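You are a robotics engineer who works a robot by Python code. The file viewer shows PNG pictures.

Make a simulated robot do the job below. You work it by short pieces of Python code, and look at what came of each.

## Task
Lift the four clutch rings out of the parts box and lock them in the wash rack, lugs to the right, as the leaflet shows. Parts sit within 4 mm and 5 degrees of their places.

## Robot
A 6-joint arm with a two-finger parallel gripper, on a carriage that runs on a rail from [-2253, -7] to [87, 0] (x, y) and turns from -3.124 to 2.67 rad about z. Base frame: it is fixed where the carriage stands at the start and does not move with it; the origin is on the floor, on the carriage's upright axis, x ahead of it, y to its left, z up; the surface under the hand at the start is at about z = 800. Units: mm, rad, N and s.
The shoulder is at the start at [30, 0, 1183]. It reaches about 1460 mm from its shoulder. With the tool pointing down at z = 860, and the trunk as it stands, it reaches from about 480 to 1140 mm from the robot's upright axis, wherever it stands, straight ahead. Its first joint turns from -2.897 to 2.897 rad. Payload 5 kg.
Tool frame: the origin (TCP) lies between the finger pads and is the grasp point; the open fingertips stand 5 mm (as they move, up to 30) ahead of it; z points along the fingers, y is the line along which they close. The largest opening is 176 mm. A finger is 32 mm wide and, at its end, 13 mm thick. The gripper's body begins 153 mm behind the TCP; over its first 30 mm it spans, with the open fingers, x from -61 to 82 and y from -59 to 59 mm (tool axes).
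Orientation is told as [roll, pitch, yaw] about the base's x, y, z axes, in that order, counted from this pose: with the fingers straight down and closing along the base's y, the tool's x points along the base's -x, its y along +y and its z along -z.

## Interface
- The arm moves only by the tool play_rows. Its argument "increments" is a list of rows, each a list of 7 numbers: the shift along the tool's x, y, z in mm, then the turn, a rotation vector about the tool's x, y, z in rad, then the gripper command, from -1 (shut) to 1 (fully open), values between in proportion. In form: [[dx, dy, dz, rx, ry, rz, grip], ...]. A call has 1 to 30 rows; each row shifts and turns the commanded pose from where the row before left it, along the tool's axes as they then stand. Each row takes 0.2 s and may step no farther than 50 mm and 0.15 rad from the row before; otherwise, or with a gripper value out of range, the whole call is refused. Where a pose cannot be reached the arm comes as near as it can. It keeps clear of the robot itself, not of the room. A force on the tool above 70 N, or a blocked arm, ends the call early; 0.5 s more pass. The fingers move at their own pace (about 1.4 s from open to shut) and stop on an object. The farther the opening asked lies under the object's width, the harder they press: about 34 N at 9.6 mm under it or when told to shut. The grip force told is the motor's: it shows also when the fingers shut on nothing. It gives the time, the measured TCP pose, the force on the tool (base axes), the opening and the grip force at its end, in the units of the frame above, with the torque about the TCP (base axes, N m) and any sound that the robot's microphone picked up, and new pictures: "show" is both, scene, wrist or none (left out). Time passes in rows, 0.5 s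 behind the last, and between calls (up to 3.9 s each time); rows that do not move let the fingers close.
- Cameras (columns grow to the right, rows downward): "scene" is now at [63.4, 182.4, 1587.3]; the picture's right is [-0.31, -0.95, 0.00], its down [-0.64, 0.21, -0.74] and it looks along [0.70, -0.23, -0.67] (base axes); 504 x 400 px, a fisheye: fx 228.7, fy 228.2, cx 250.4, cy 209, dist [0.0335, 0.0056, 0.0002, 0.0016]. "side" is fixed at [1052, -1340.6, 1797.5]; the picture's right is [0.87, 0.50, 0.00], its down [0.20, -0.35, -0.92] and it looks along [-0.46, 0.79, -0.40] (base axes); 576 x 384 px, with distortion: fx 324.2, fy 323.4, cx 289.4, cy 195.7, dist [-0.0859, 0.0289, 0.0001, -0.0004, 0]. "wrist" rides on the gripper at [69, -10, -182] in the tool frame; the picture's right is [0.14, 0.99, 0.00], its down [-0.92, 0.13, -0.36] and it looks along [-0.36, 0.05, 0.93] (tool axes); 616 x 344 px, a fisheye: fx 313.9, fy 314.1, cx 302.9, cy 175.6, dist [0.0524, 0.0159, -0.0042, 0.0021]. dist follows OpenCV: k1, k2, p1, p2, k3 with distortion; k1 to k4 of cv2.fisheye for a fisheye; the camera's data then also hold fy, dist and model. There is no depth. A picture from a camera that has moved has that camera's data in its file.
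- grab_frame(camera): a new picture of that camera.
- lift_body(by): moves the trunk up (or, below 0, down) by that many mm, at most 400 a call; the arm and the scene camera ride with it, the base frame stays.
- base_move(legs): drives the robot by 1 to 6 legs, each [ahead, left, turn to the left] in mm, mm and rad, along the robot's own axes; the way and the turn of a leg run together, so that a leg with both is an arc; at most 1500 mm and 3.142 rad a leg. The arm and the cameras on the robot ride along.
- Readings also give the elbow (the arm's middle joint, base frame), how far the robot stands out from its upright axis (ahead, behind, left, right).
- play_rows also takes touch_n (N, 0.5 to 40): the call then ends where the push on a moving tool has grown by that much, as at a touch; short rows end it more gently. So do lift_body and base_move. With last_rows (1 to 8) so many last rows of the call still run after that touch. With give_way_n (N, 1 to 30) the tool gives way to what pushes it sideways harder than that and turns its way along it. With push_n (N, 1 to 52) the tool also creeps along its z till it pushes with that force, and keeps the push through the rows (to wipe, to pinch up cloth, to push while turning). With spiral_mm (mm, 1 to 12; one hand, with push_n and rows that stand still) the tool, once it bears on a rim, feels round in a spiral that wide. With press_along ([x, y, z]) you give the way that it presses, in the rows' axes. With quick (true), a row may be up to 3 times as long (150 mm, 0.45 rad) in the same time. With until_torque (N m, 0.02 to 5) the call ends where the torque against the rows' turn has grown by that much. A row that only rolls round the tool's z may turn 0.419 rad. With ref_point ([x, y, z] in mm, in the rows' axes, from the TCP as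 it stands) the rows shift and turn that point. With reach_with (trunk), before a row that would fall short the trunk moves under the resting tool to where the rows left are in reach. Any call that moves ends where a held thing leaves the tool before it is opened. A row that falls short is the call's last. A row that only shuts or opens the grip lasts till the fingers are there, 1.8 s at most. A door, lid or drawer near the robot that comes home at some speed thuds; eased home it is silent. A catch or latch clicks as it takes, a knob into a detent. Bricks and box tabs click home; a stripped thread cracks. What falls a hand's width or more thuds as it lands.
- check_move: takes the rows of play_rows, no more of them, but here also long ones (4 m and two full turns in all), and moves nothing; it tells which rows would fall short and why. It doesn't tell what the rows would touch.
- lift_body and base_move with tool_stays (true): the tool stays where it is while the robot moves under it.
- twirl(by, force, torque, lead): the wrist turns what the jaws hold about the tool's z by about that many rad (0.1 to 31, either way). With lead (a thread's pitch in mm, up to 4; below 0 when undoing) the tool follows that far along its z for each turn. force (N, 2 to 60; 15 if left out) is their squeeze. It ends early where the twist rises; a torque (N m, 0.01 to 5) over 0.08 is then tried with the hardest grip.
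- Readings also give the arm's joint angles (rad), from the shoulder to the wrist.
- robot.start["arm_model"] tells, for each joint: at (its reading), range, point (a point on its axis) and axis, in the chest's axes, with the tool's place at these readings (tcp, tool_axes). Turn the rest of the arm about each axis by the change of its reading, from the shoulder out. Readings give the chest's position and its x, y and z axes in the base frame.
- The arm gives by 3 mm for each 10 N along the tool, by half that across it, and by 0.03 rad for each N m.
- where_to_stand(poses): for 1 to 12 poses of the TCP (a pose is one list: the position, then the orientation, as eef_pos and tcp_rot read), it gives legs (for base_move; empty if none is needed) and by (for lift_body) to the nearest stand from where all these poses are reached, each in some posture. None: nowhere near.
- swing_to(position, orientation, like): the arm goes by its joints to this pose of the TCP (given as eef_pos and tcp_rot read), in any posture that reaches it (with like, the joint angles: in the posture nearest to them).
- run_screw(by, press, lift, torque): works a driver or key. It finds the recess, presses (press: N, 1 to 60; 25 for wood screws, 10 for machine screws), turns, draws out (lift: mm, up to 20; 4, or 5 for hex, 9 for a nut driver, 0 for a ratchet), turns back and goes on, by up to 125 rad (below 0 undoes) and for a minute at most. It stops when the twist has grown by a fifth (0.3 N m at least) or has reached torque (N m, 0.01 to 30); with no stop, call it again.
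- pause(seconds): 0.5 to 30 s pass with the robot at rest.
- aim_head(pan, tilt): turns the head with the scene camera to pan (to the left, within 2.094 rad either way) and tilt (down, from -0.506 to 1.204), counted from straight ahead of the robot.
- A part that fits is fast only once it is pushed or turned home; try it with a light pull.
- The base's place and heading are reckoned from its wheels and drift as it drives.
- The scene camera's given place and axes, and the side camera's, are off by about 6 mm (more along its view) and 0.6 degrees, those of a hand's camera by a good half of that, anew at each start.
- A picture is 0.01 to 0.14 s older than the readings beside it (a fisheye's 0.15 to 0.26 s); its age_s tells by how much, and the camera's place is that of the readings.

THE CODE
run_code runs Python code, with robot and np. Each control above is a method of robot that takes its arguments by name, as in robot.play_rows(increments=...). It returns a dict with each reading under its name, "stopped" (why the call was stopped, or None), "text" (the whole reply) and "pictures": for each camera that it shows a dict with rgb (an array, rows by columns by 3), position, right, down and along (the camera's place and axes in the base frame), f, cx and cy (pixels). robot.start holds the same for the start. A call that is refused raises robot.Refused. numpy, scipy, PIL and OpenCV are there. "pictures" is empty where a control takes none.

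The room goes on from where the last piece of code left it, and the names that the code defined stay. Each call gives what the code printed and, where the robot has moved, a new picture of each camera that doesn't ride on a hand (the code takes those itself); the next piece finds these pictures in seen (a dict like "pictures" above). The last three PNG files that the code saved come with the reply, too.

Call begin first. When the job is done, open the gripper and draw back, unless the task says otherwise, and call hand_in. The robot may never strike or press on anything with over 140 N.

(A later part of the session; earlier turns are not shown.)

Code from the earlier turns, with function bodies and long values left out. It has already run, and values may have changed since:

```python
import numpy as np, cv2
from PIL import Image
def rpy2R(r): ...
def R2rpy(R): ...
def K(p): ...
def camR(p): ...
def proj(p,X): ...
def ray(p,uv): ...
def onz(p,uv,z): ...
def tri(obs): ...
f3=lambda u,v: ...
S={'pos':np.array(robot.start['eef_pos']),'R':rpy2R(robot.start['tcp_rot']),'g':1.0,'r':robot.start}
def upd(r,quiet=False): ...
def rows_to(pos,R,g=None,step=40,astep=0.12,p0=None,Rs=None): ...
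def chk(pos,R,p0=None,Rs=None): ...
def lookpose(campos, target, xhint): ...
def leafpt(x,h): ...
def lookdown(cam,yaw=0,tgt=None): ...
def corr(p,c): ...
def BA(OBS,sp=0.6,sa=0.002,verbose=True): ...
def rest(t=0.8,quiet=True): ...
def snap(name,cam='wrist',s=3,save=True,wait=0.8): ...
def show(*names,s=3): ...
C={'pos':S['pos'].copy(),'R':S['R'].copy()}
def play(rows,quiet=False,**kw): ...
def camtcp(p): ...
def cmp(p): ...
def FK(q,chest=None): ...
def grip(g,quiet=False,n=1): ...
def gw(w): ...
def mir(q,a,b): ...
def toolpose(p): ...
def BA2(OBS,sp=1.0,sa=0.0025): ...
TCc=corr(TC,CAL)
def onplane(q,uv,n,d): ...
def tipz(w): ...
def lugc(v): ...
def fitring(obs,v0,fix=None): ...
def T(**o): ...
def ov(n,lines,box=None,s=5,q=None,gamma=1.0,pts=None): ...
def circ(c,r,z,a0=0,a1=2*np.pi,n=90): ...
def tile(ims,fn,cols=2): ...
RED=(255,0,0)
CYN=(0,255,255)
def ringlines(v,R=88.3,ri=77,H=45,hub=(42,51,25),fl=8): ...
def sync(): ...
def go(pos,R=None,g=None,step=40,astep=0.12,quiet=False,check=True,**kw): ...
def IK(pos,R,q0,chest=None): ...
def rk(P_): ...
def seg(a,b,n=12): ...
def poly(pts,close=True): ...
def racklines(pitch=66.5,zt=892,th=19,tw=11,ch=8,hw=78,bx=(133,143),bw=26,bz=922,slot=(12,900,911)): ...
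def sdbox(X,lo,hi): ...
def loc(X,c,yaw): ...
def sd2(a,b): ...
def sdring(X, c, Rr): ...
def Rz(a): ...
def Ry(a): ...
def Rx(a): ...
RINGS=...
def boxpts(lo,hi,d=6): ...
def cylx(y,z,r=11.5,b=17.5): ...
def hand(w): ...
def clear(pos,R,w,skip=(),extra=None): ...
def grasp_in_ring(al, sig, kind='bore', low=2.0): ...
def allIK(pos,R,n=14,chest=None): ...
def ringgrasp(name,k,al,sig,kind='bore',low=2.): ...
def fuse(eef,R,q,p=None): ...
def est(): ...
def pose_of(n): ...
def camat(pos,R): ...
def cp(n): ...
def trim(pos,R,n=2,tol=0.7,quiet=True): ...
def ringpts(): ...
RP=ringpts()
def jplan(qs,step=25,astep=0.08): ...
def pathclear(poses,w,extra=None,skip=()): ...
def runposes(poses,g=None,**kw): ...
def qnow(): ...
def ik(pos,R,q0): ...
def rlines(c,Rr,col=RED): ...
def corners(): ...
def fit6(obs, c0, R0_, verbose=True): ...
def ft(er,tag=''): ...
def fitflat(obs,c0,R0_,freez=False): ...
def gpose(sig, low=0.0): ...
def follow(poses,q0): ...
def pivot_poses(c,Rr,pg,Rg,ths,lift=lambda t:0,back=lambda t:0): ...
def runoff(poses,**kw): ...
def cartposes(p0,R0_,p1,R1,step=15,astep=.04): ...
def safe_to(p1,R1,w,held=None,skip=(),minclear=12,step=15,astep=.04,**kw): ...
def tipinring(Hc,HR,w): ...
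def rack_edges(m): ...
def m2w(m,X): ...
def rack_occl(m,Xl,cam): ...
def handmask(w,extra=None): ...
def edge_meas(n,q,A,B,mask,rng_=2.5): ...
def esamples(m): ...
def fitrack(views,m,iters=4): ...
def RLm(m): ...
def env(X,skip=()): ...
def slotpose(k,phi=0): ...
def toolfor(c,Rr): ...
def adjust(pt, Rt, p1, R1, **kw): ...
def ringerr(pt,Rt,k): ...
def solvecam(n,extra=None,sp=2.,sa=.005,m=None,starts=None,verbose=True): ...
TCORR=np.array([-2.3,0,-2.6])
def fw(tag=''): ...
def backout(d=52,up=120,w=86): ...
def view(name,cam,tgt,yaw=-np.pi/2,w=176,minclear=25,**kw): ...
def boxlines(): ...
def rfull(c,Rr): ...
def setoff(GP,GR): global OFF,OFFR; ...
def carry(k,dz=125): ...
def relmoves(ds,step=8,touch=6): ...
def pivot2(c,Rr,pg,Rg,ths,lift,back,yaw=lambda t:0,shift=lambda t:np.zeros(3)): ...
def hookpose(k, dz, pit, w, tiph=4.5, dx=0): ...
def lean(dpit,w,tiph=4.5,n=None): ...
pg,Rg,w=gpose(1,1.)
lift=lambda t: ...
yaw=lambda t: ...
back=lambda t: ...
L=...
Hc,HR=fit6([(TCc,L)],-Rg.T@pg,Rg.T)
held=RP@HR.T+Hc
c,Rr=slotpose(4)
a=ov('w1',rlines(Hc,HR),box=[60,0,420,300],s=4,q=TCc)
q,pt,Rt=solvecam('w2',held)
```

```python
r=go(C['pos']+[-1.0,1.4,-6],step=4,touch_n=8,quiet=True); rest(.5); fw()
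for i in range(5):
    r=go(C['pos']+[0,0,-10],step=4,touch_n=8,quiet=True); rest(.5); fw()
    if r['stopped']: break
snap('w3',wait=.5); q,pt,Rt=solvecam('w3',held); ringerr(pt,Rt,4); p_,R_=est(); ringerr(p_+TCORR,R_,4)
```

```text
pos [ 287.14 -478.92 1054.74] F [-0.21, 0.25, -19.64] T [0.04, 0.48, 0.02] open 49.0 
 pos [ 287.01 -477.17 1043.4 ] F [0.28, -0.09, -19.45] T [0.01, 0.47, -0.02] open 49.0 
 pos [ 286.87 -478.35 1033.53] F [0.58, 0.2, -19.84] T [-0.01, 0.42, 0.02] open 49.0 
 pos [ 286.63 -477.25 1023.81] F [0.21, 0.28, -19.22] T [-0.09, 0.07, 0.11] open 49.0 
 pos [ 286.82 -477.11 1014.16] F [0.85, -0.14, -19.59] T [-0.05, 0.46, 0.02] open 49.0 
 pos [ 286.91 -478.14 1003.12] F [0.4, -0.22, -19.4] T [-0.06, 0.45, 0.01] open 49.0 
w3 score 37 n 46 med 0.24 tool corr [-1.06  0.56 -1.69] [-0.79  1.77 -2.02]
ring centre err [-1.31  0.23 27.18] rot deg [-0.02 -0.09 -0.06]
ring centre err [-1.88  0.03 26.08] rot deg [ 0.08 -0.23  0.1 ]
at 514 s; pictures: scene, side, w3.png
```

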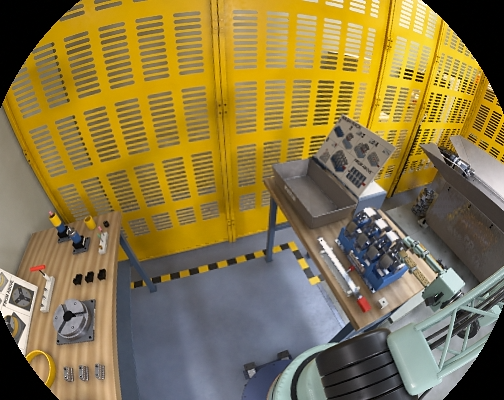

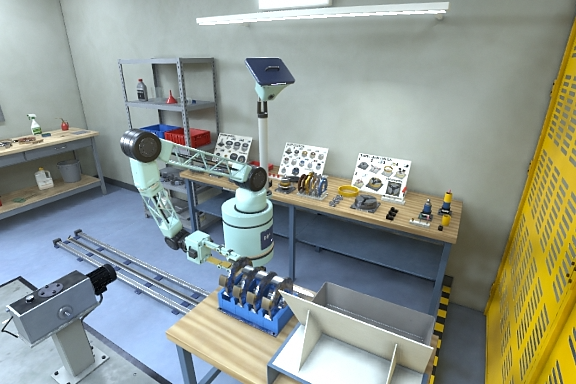

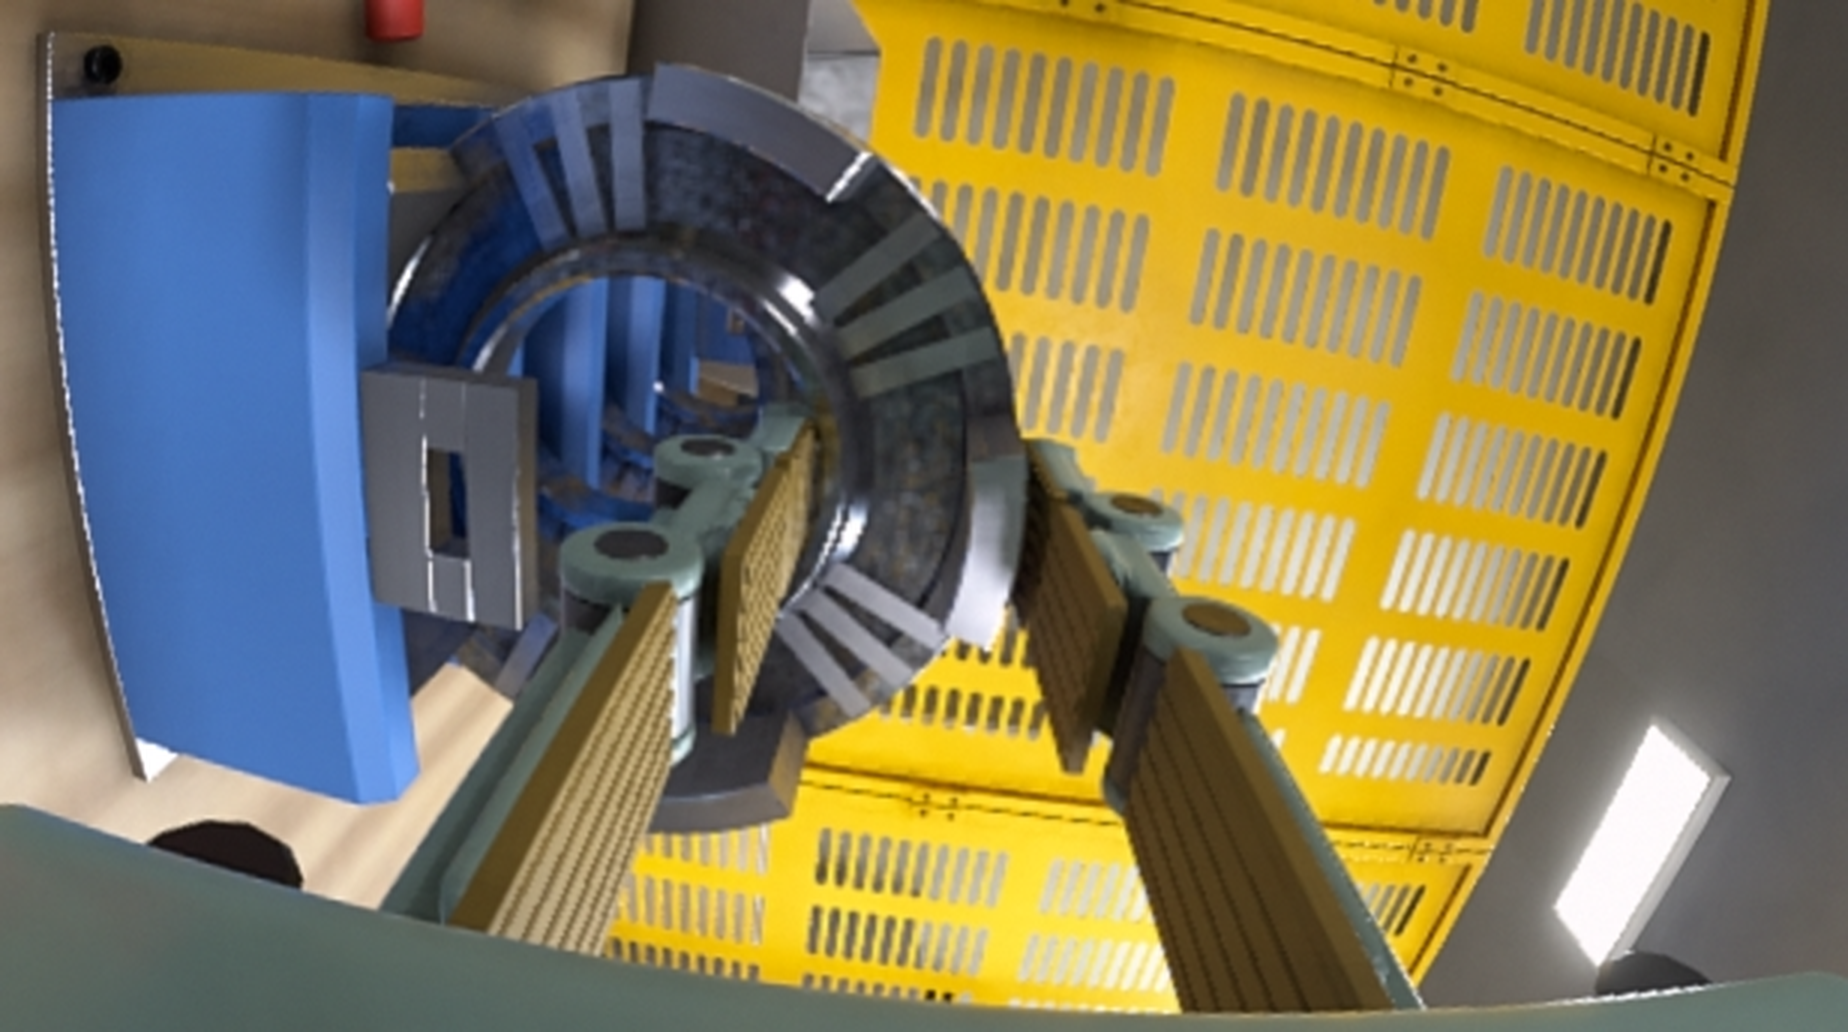

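```python
go(C['pos']+[1,0,-4],step=3,touch_n=8,quiet=True); rest(.5); fw()
for w in(48,52,55.5,59,62.5):
    play([[0,0,.1,0,0,0,gw(w)],[0,0,-.1,0,0,0,gw(w)]],quiet=True); rest(.5); fw()
lean(7,62.5,7.3); rest(.5); fw(); print(np.degrees(np.arcsin(-est()[1][2,2])))
snap('w4',wait=.5)
```

```text
pos [ 287.3  -478.79 1000.03] F [0.36, -0.01, -19.42] T [0.0, 0.45, 0.0] open 49.0 
 pos [ 288.51 -479.25  997.48] F [1.67, -0.17, -19.69] T [0.08, 0.23, 0.03] open 50.4 
 pos [ 286.88 -477.05  997.64] F [1.94, 0.01, -19.33] T [-0.01, 0.25, 0.07] open 54.7 
 pos [ 287.5  -477.73  997.75] F [1.24, 0.06, -19.62] T [0.03, 0.22, 0.06] open 58.0 
 pos [ 288.58 -478.68  997.43] F [1.43, 0.17, -19.65] T [0.03, 0.21, 0.05] open 61.5 
 pos [ 288.45 -478.56  997.19] F [1.55, -0.05, -19.47] T [0.03, 0.21, 0.0] open 65.5 
t 525.3 pos [291.3, -479.7, 999.3] rot [1.394, -0.003, -1.57] F [2.3, 0.1, -18.3] T [0.0, 0.19, -0.13] open 65.5 gf 9.1 stop None
    {'joint angles': [1.709, 0.949, 0.0, 2.436, 1.478, 1.367, -1.822], "joints allow a turn about the tool's z of": [4.712, -1.047]}
 pos [ 293.29 -477.73  998.84] F [1.36, 0.05, -19.68] T [0.0, 0.1, 0.04] open 65.5 
10.094337306618192
at 526 s; pictures: scene, side, w4.png
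```

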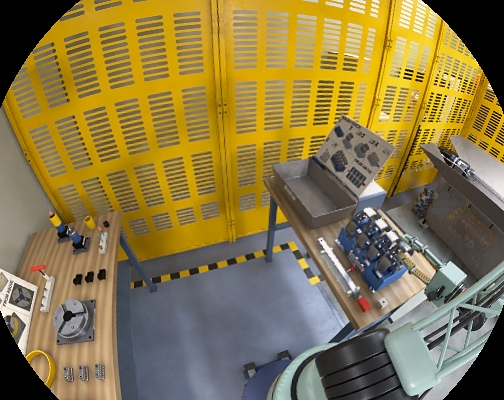

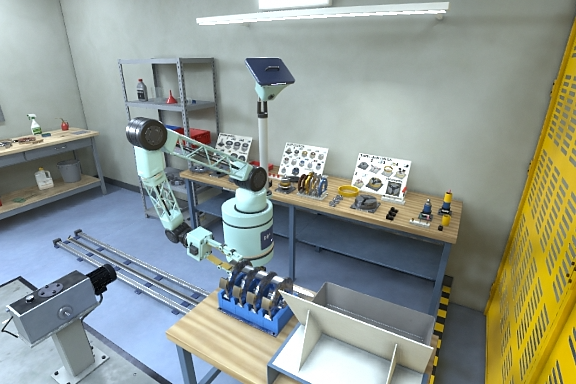

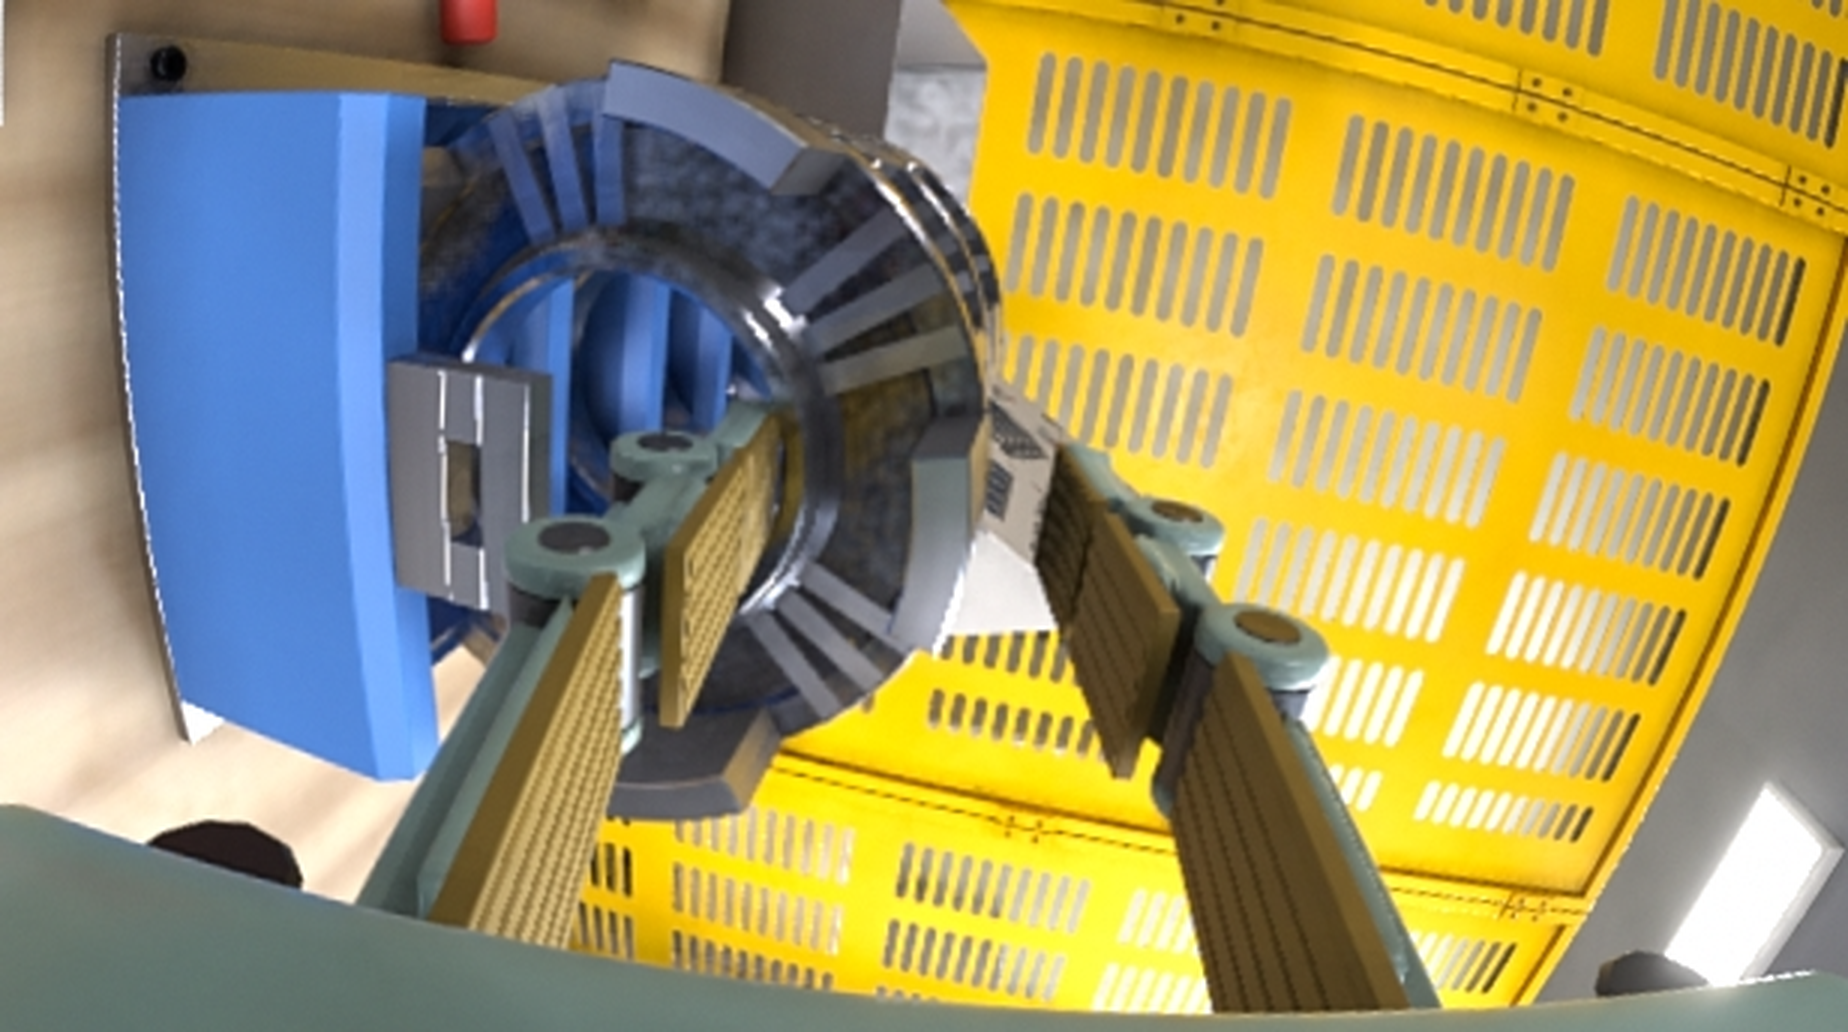

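```python
lean(6,65.5,7.3); rest(.5); fw(); print(np.degrees(np.arcsin(-est()[1][2,2])))
p_,R_=est(); print(clear(p_+TCORR,R_,65.5), hookpose(4,0,16,65.5,7.3)[0]-TCORR, p_)
for i in range(14):
    r=go(C['pos']+[0,0,-2],step=2,quiet=True,check=False); rest(.5); fw()
    if S['r']['mean force'][2]>-2.5: break
p_,R_=est(); print(clear(p_+TCORR,R_,65.5))
snap('w5',wait=.5)
```

```text
t 528.1 pos [296.1, -479.0, 998.8] rot [1.295, 0.0, -1.568] F [1.1, 0.0, -19.7] T [-0.07, 0.12, -0.15] open 65.0 gf 8.9 stop None
    {'joint angles': [1.686, 0.885, 0.0, 2.456, 1.511, 1.278, -1.777], "joints allow a turn about the tool's z of": [4.712, -1.222]}
 pos [ 296.11 -477.8   999.67] F [1.48, -0.37, -19.38] T [0.04, 0.1, 0.0] open 65.5 
15.777533533009336
[(20.4, 'f:brk'), (29.5, 'f:S3'), (55.4, 'f:rack'), (88.4, 'f:S2')] [ 297.94 -477.89  986.55] [ 296.11 -477.8   999.67]
 pos [ 295.21 -478.34  998.15] F [1.63, -0.14, -19.32] T [0.01, 0.05, 0.02] open 65.2 
 pos [ 296.12 -478.49  995.48] F [1.68, -0.11, -19.8] T [0.01, 0.08, 0.0] open 65.2 
 pos [ 296.39 -477.89  993.07] F [1.36, -0.06, -19.89] T [0.02, 0.03, 0.02] open 65.5 
 pos [ 295.53 -478.12  990.67] F [1.32, -0.23, -19.52] T [-0.02, 0.09, -0.03] open 65.1 
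 pos [ 295.78 -476.13  989.19] F [1.08, -0.19, -19.85] T [-0.04, 0.1, -0.06] open 65.6 
 pos [ 296.14 -477.85  987.33] F [1.29, 0.17, -20.16] T [-0.03, 0.07, 0.01] open 65.6 
 pos [ 295.19 -477.96  986.32] F [1.06, -2.52, -15.33] T [0.0, 0.01, 0.0] open 64.6 
 pos [ 295.84 -478.08  985.97] F [-0.21, -0.3, -9.21] T [0.03, 0.05, 0.03] open 64.1 
 pos [ 294.95 -478.1   984.85] F [-0.15, -0.8, -2.28] T [0.01, 0.01, -0.02] open 63.0 
[(5.6, 'f:brk'), (20.1, 'f:S3'), (40.6, 'f:rack'), (85.6, 'f:S2')]
at 538 s; pictures: scene, side, w5.png
```

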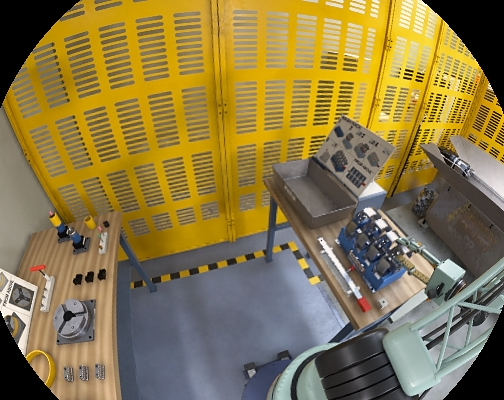

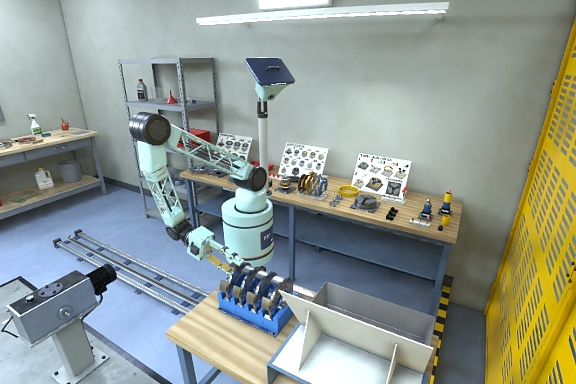

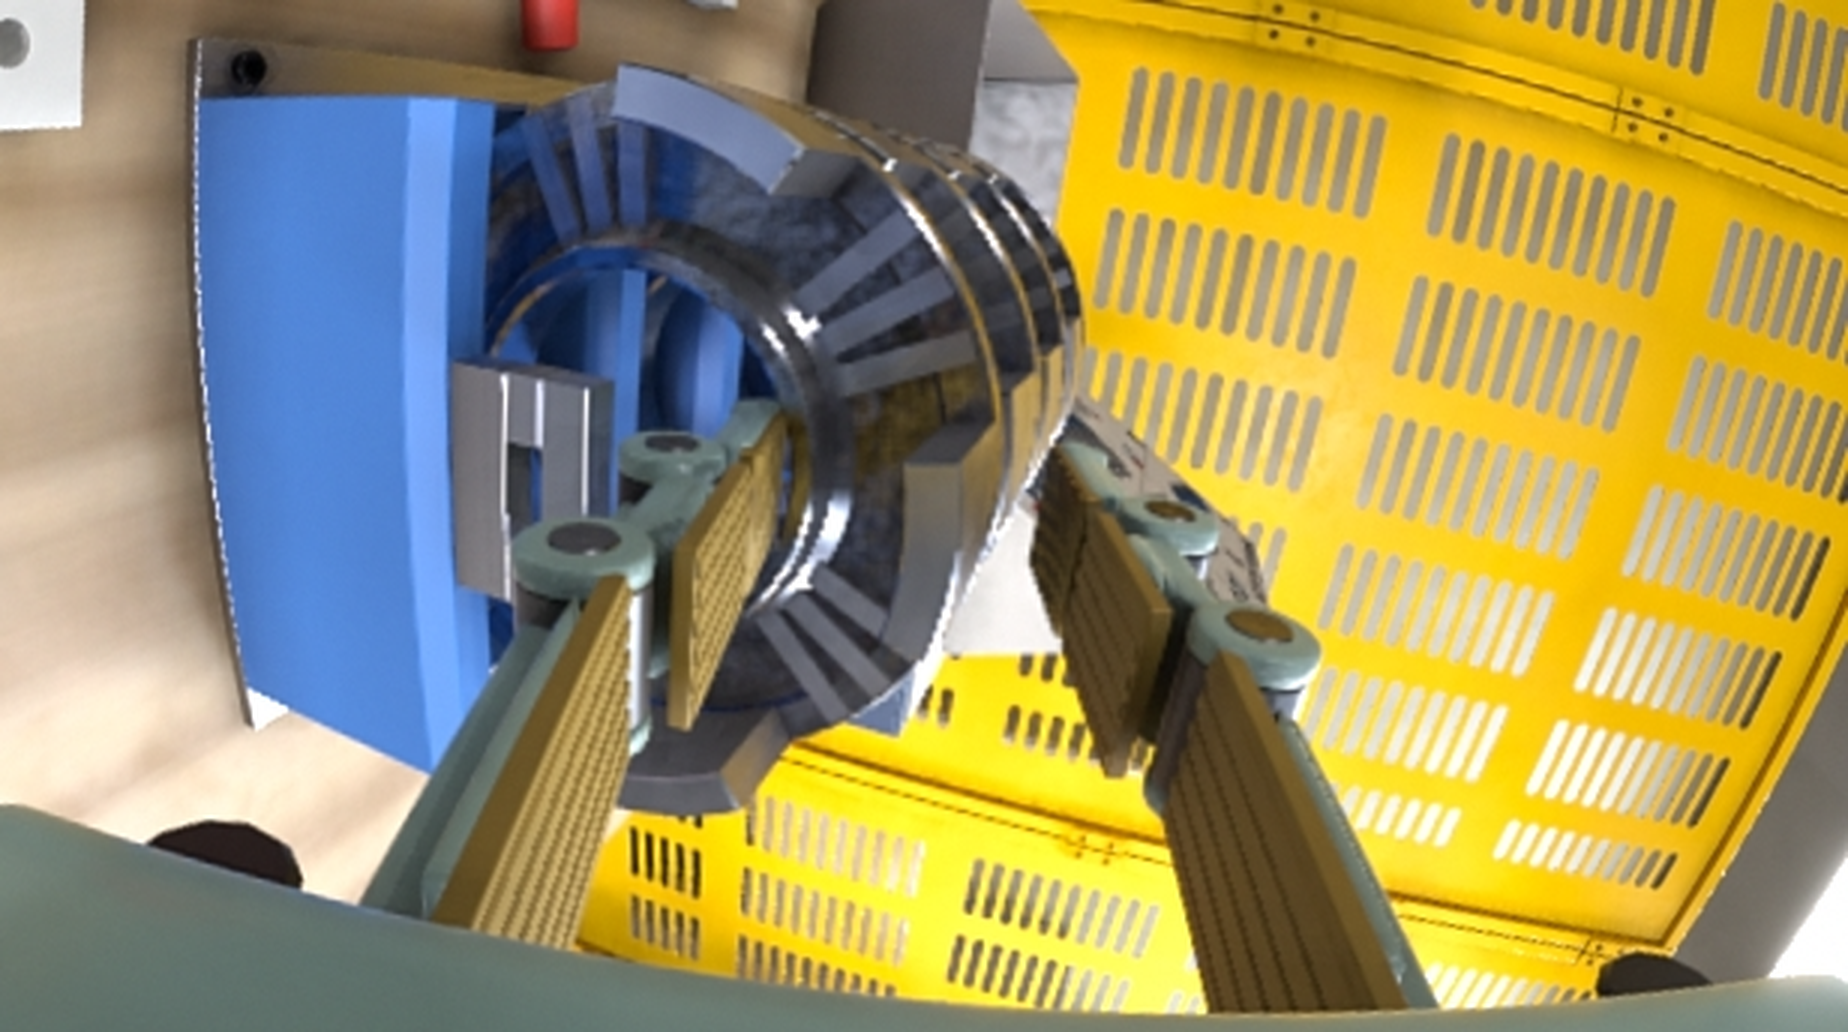

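```python
r=go(C['pos']+[0,0,-2],step=2,quiet=True,check=False); rest(.5); fw()
RINGS['S4']=slotpose(4)
p_,R_=est(); zt=R_[:,2]
ds=[-zt*10,-zt*22,-zt*28+[0,0,10],-zt*52+[0,0,16],-zt*52+[0,0,60]]
for d in [0*zt]+ds: print(d,clear(p_+TCORR+d,R_,63))
```

```text
pos [ 293.89 -478.79  982.07] F [-0.02, -0.17, 0.11] T [0.0, 0.04, -0.01] open 63.0 
[ 0.  0. -0.] [(2.5, 'f:S4'), (4.0, 'f:brk'), (19.7, 'f:S3'), (39.0, 'f:rack')]
[-9.63 -0.04  2.7 ] [(2.9, 'f:S4'), (8.1, 'f:brk'), (29.7, 'f:S3'), (41.7, 'f:rack')]
[-21.18  -0.08   5.94] [(10.4, 'f:S4'), (16.4, 'f:brk'), (41.7, 'f:S3'), (44.9, 'f:rack')]
[-26.96  -0.1   17.56] [(16.1, 'f:S4'), (26.1, 'f:brk'), (51.4, 'f:S3'), (56.5, 'f:rack')]
[-50.07  -0.19  30.04] [(21.1, 'f:S4'), (36.7, 'f:brk'), (69.0, 'f:rack'), (77.6, 'f:S3')]
[-50.07  -0.19  74.04] [(21.8, 'f:S4'), (80.7, 'f:brk'), (88.0, 'f:S3'), (113.0, 'f:rack')]
at 540 s; pictures: scene, side
```

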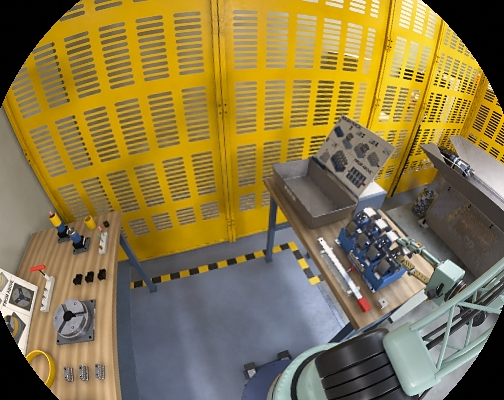

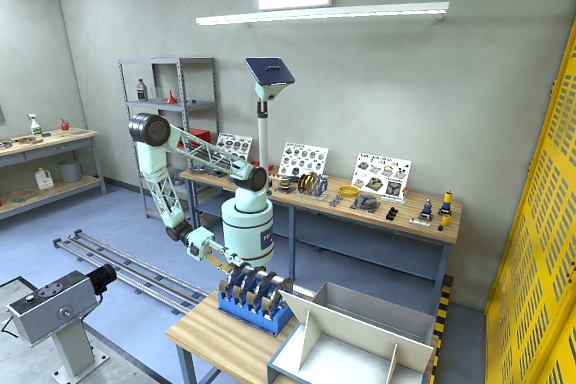

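```python
relmoves([-zt*10,-zt*22,-zt*28+[0,0,8],-zt*52+[0,0,12],-zt*75+[0,0,12]],step=6,touch=6)
snap('w6',wait=1.0)
```

```text
pos [ 284.68 -476.96  985.9 ] F [-1.1, 0.2, -0.4] T [0.04, -0.03, -0.03] open 63.0 
 pos [ 272.63 -477.44  988.71] F [-0.1, -0.2, 0.4] T [0.03, 0.02, -0.02] open 63.0 
 pos [ 267.59 -477.25  998.49] F [-0.2, -1.1, -0.7] T [0.03, -0.01, 0.06] open 63.0 
 pos [ 244.48 -479.61 1008.71] F [0.6, -0.5, -0.7] T [0.0, -0.02, 0.01] open 63.0 
 pos [ 222.84 -480.49 1014.5 ] F [0.0, -0.5, 0.5] T [0.0, -0.02, 0.0] open 63.0
at 546 s; pictures: scene, side, w6.png
```

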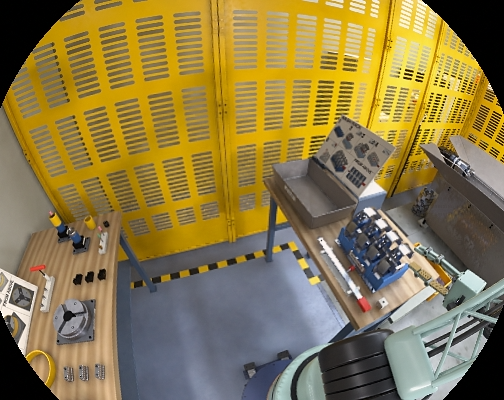

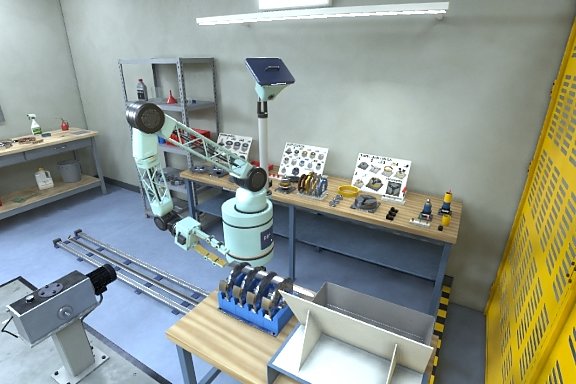

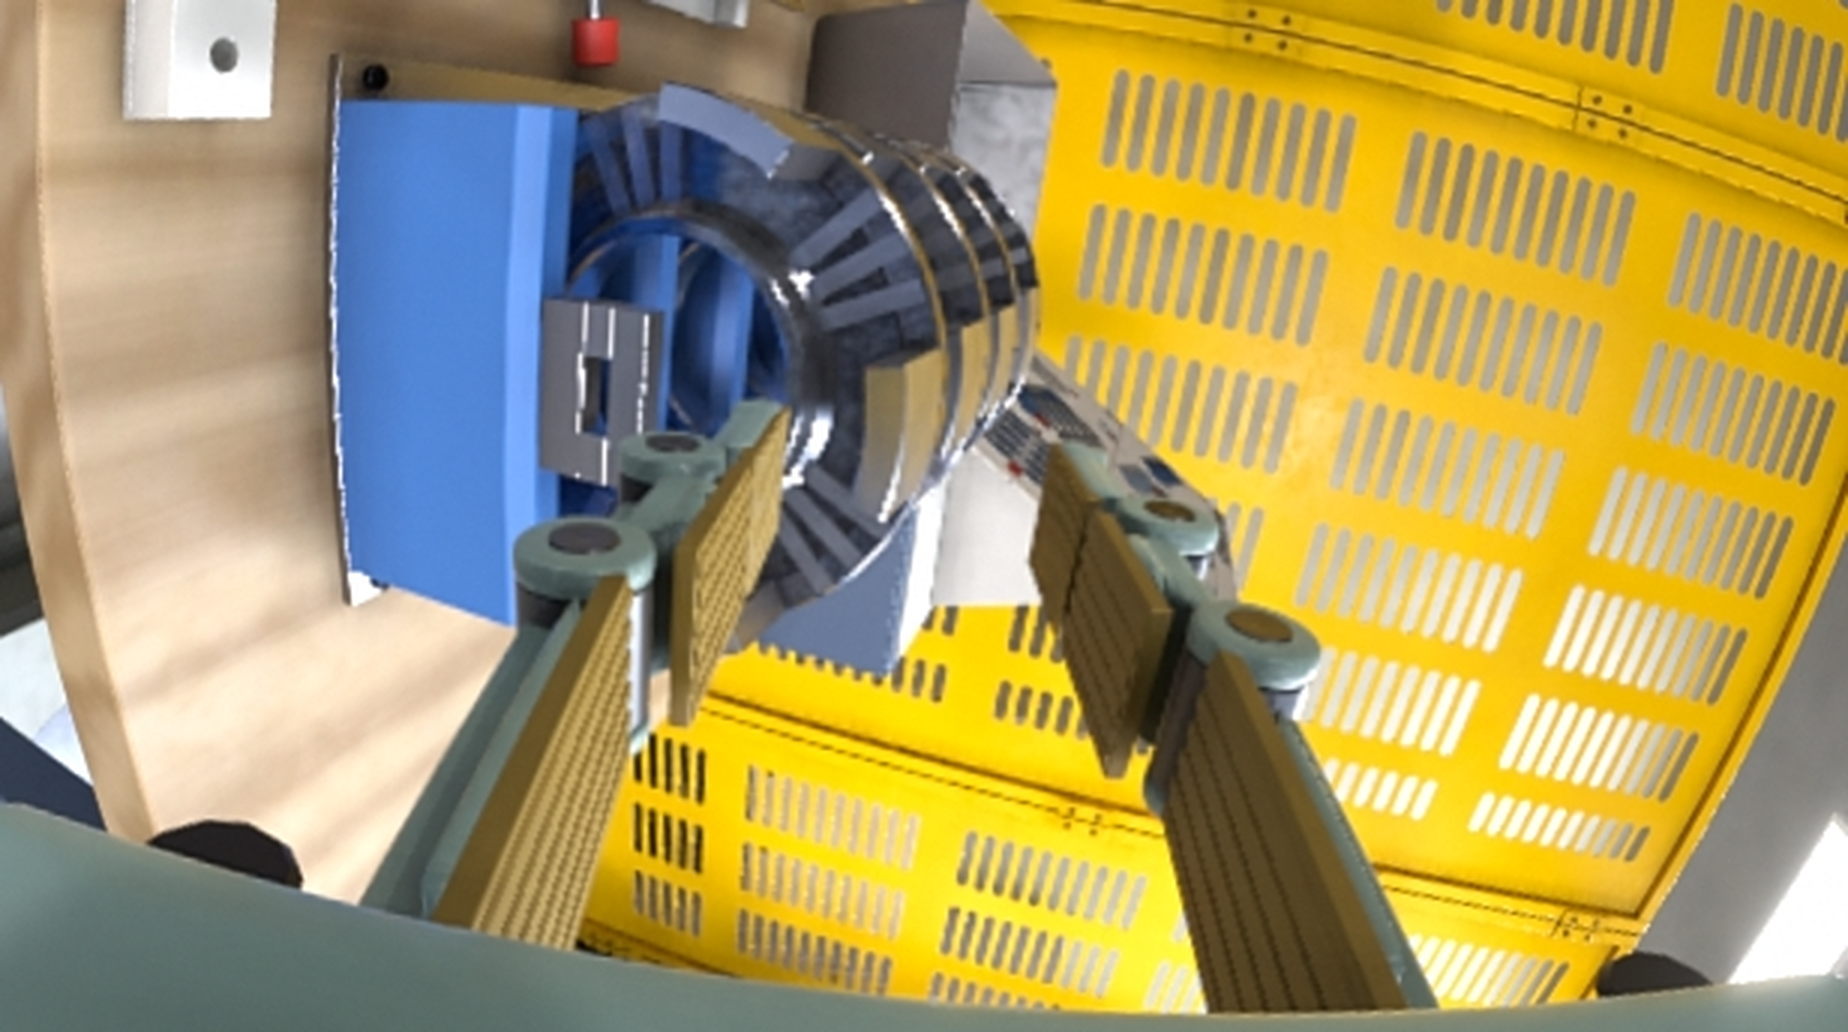

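```python
safe_to(est()[0]+[-10,0,120],est()[1],63,step=25)
view('x1',[404,-400,1330],[404,-477,950])
```

```text
 path n 8 min clear ((36.6, 'f:S4'), 0) tcp lo [ 212.99 -480.49 1024.28] hi [ 222.18 -480.49 1134.5 ]
t 548.2 pos [213.0, -479.0, 1136.0] rot [1.293, -0.002, -1.572] F [0.2, -1.4, -0.8] T [0.05, 0.03, 0.13] open 63.0 gf 0.0 stop None
    {'joint angles': [1.85, 0.607, 0.0, 2.436, 1.265, 1.321, -1.475], "joints allow a turn about the tool's z of": [4.363, -1.396]}
 path n 19 min clear ((89.2, 'f:S4'), 6) tcp lo [ 219.22 -476.81 1136.64] hi [ 403.69 -435.73 1137.39]
t 552.5 pos [403.2, -436.0, 1131.3] rot [-0.051, 0.168, -1.569] F [0.1, -0.6, 0.2] T [0.0, 0.07, 0.03] open 176.0 gf 0.0 stop None
    {'joint angles': [0.901, 0.365, 0.0, 2.026, 0.08, 0.916, 0.613], "joints allow a turn about the tool's z of": [2.269, -3.491]}
at 554 s; pictures: scene, side, x1.png
```

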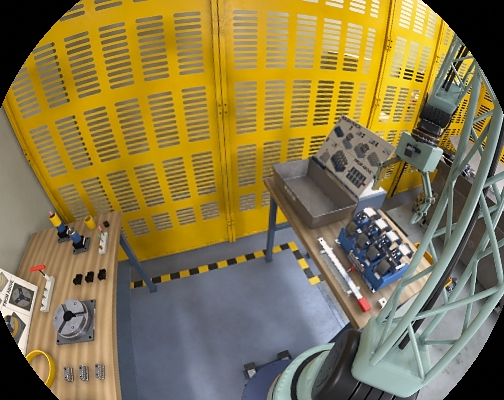

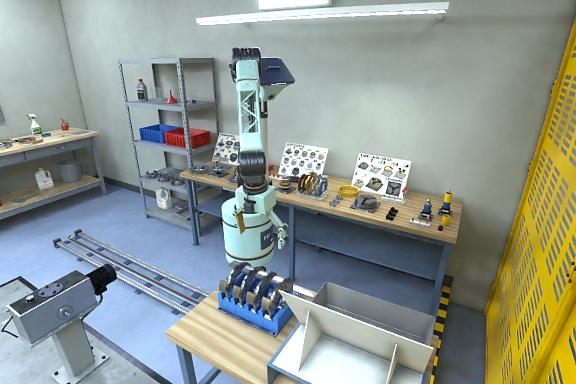

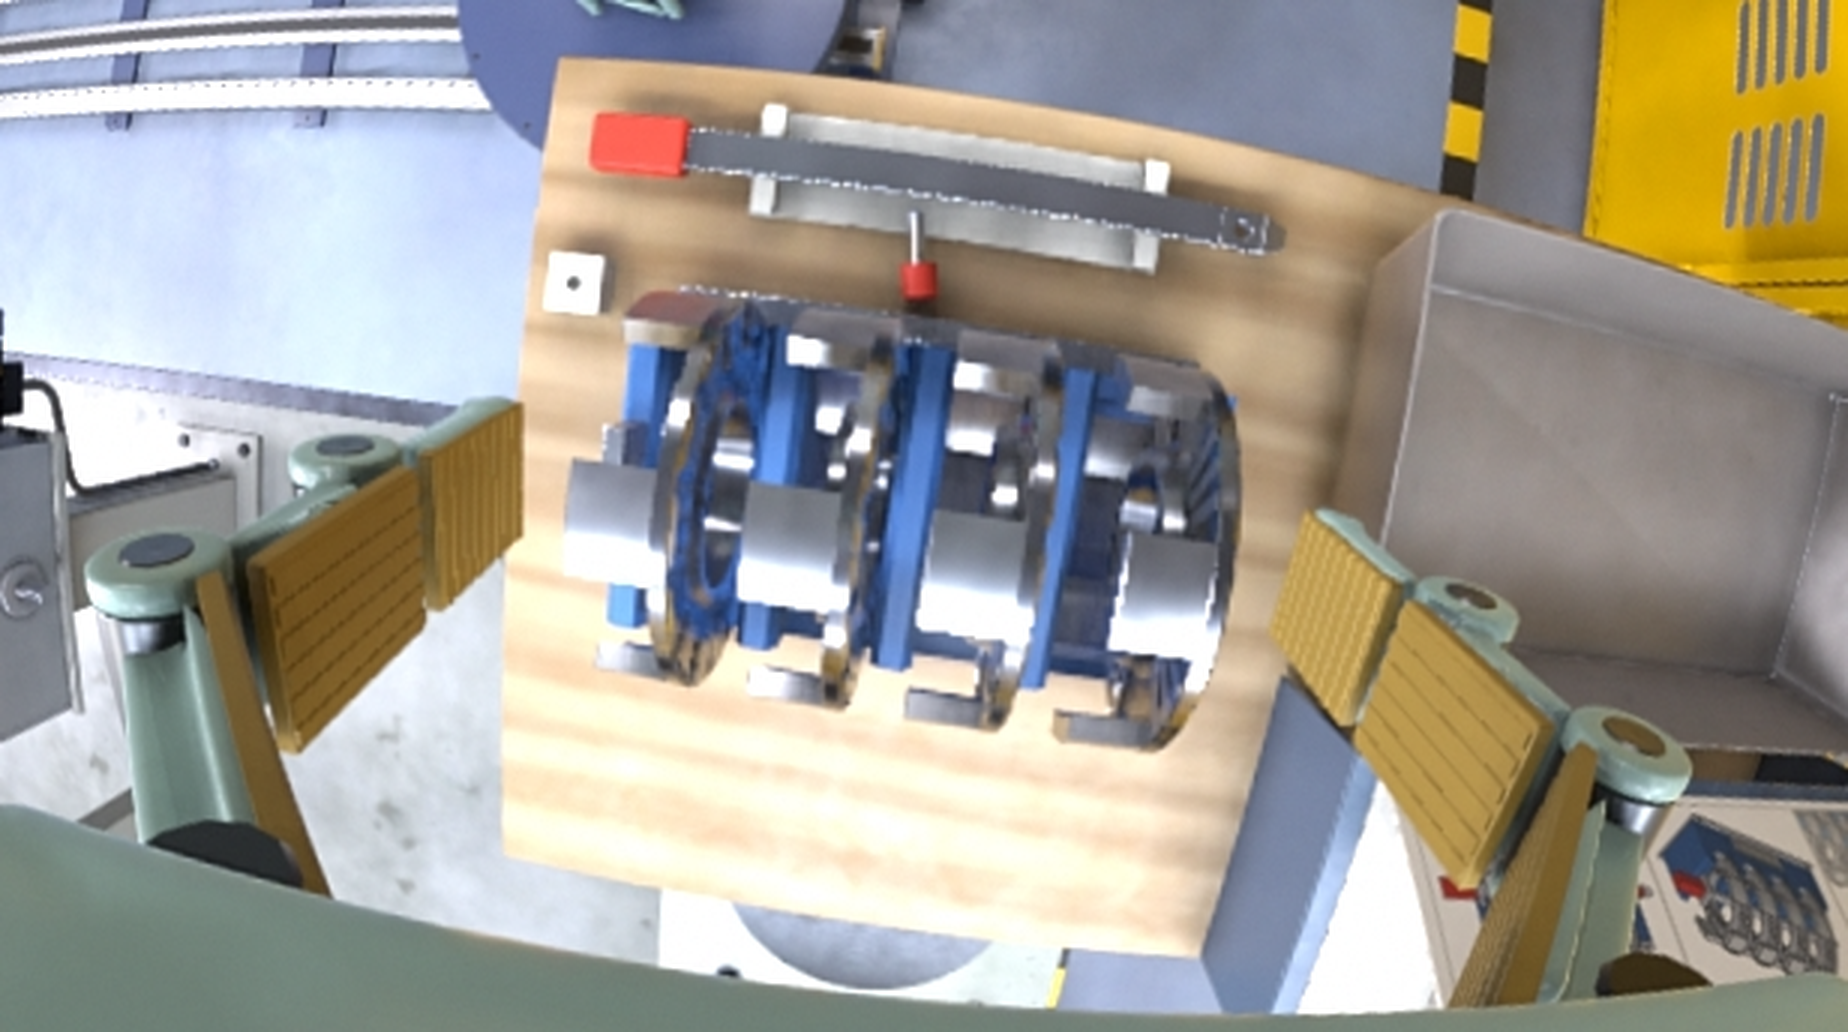

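```python
q,pt,Rt=solvecam('x1')
def lugl(c,Rr,col=RED,ks=(0,1,4)):
    L=[]
    for k in ks:
        a=k*2*np.pi/5
        o=circ([0,0],88,44,a-.25,a+.25,8); i=circ([0,0],88,10,a+.25,a-.25,8); L.append((np.vstack([o,i,o[:1]]),col))
    L+=[(circ([0,0],88,0,-1.5,1.5,30),CYN)]
    return [(X@Rr.T+c,cc) for X,cc in L]
LL=sum([lugl(*slotpose(k)) for k in(1,2,3,4)],[])
Image.fromarray(ov('x1',LL,box=[175,85,425,260],s=7,q=q)).save('o.png')
Image.fromarray(ov('x1',[],box=[175,85,425,260],s=7,q=q)).save('o2.png')
```

```text
x1 score 119 n 160 med 0.27 tool corr [0.31 0.03 2.18] [ 0.35 -0.68  0.36]
at 554 s; pictures: o.png, o2.png
```

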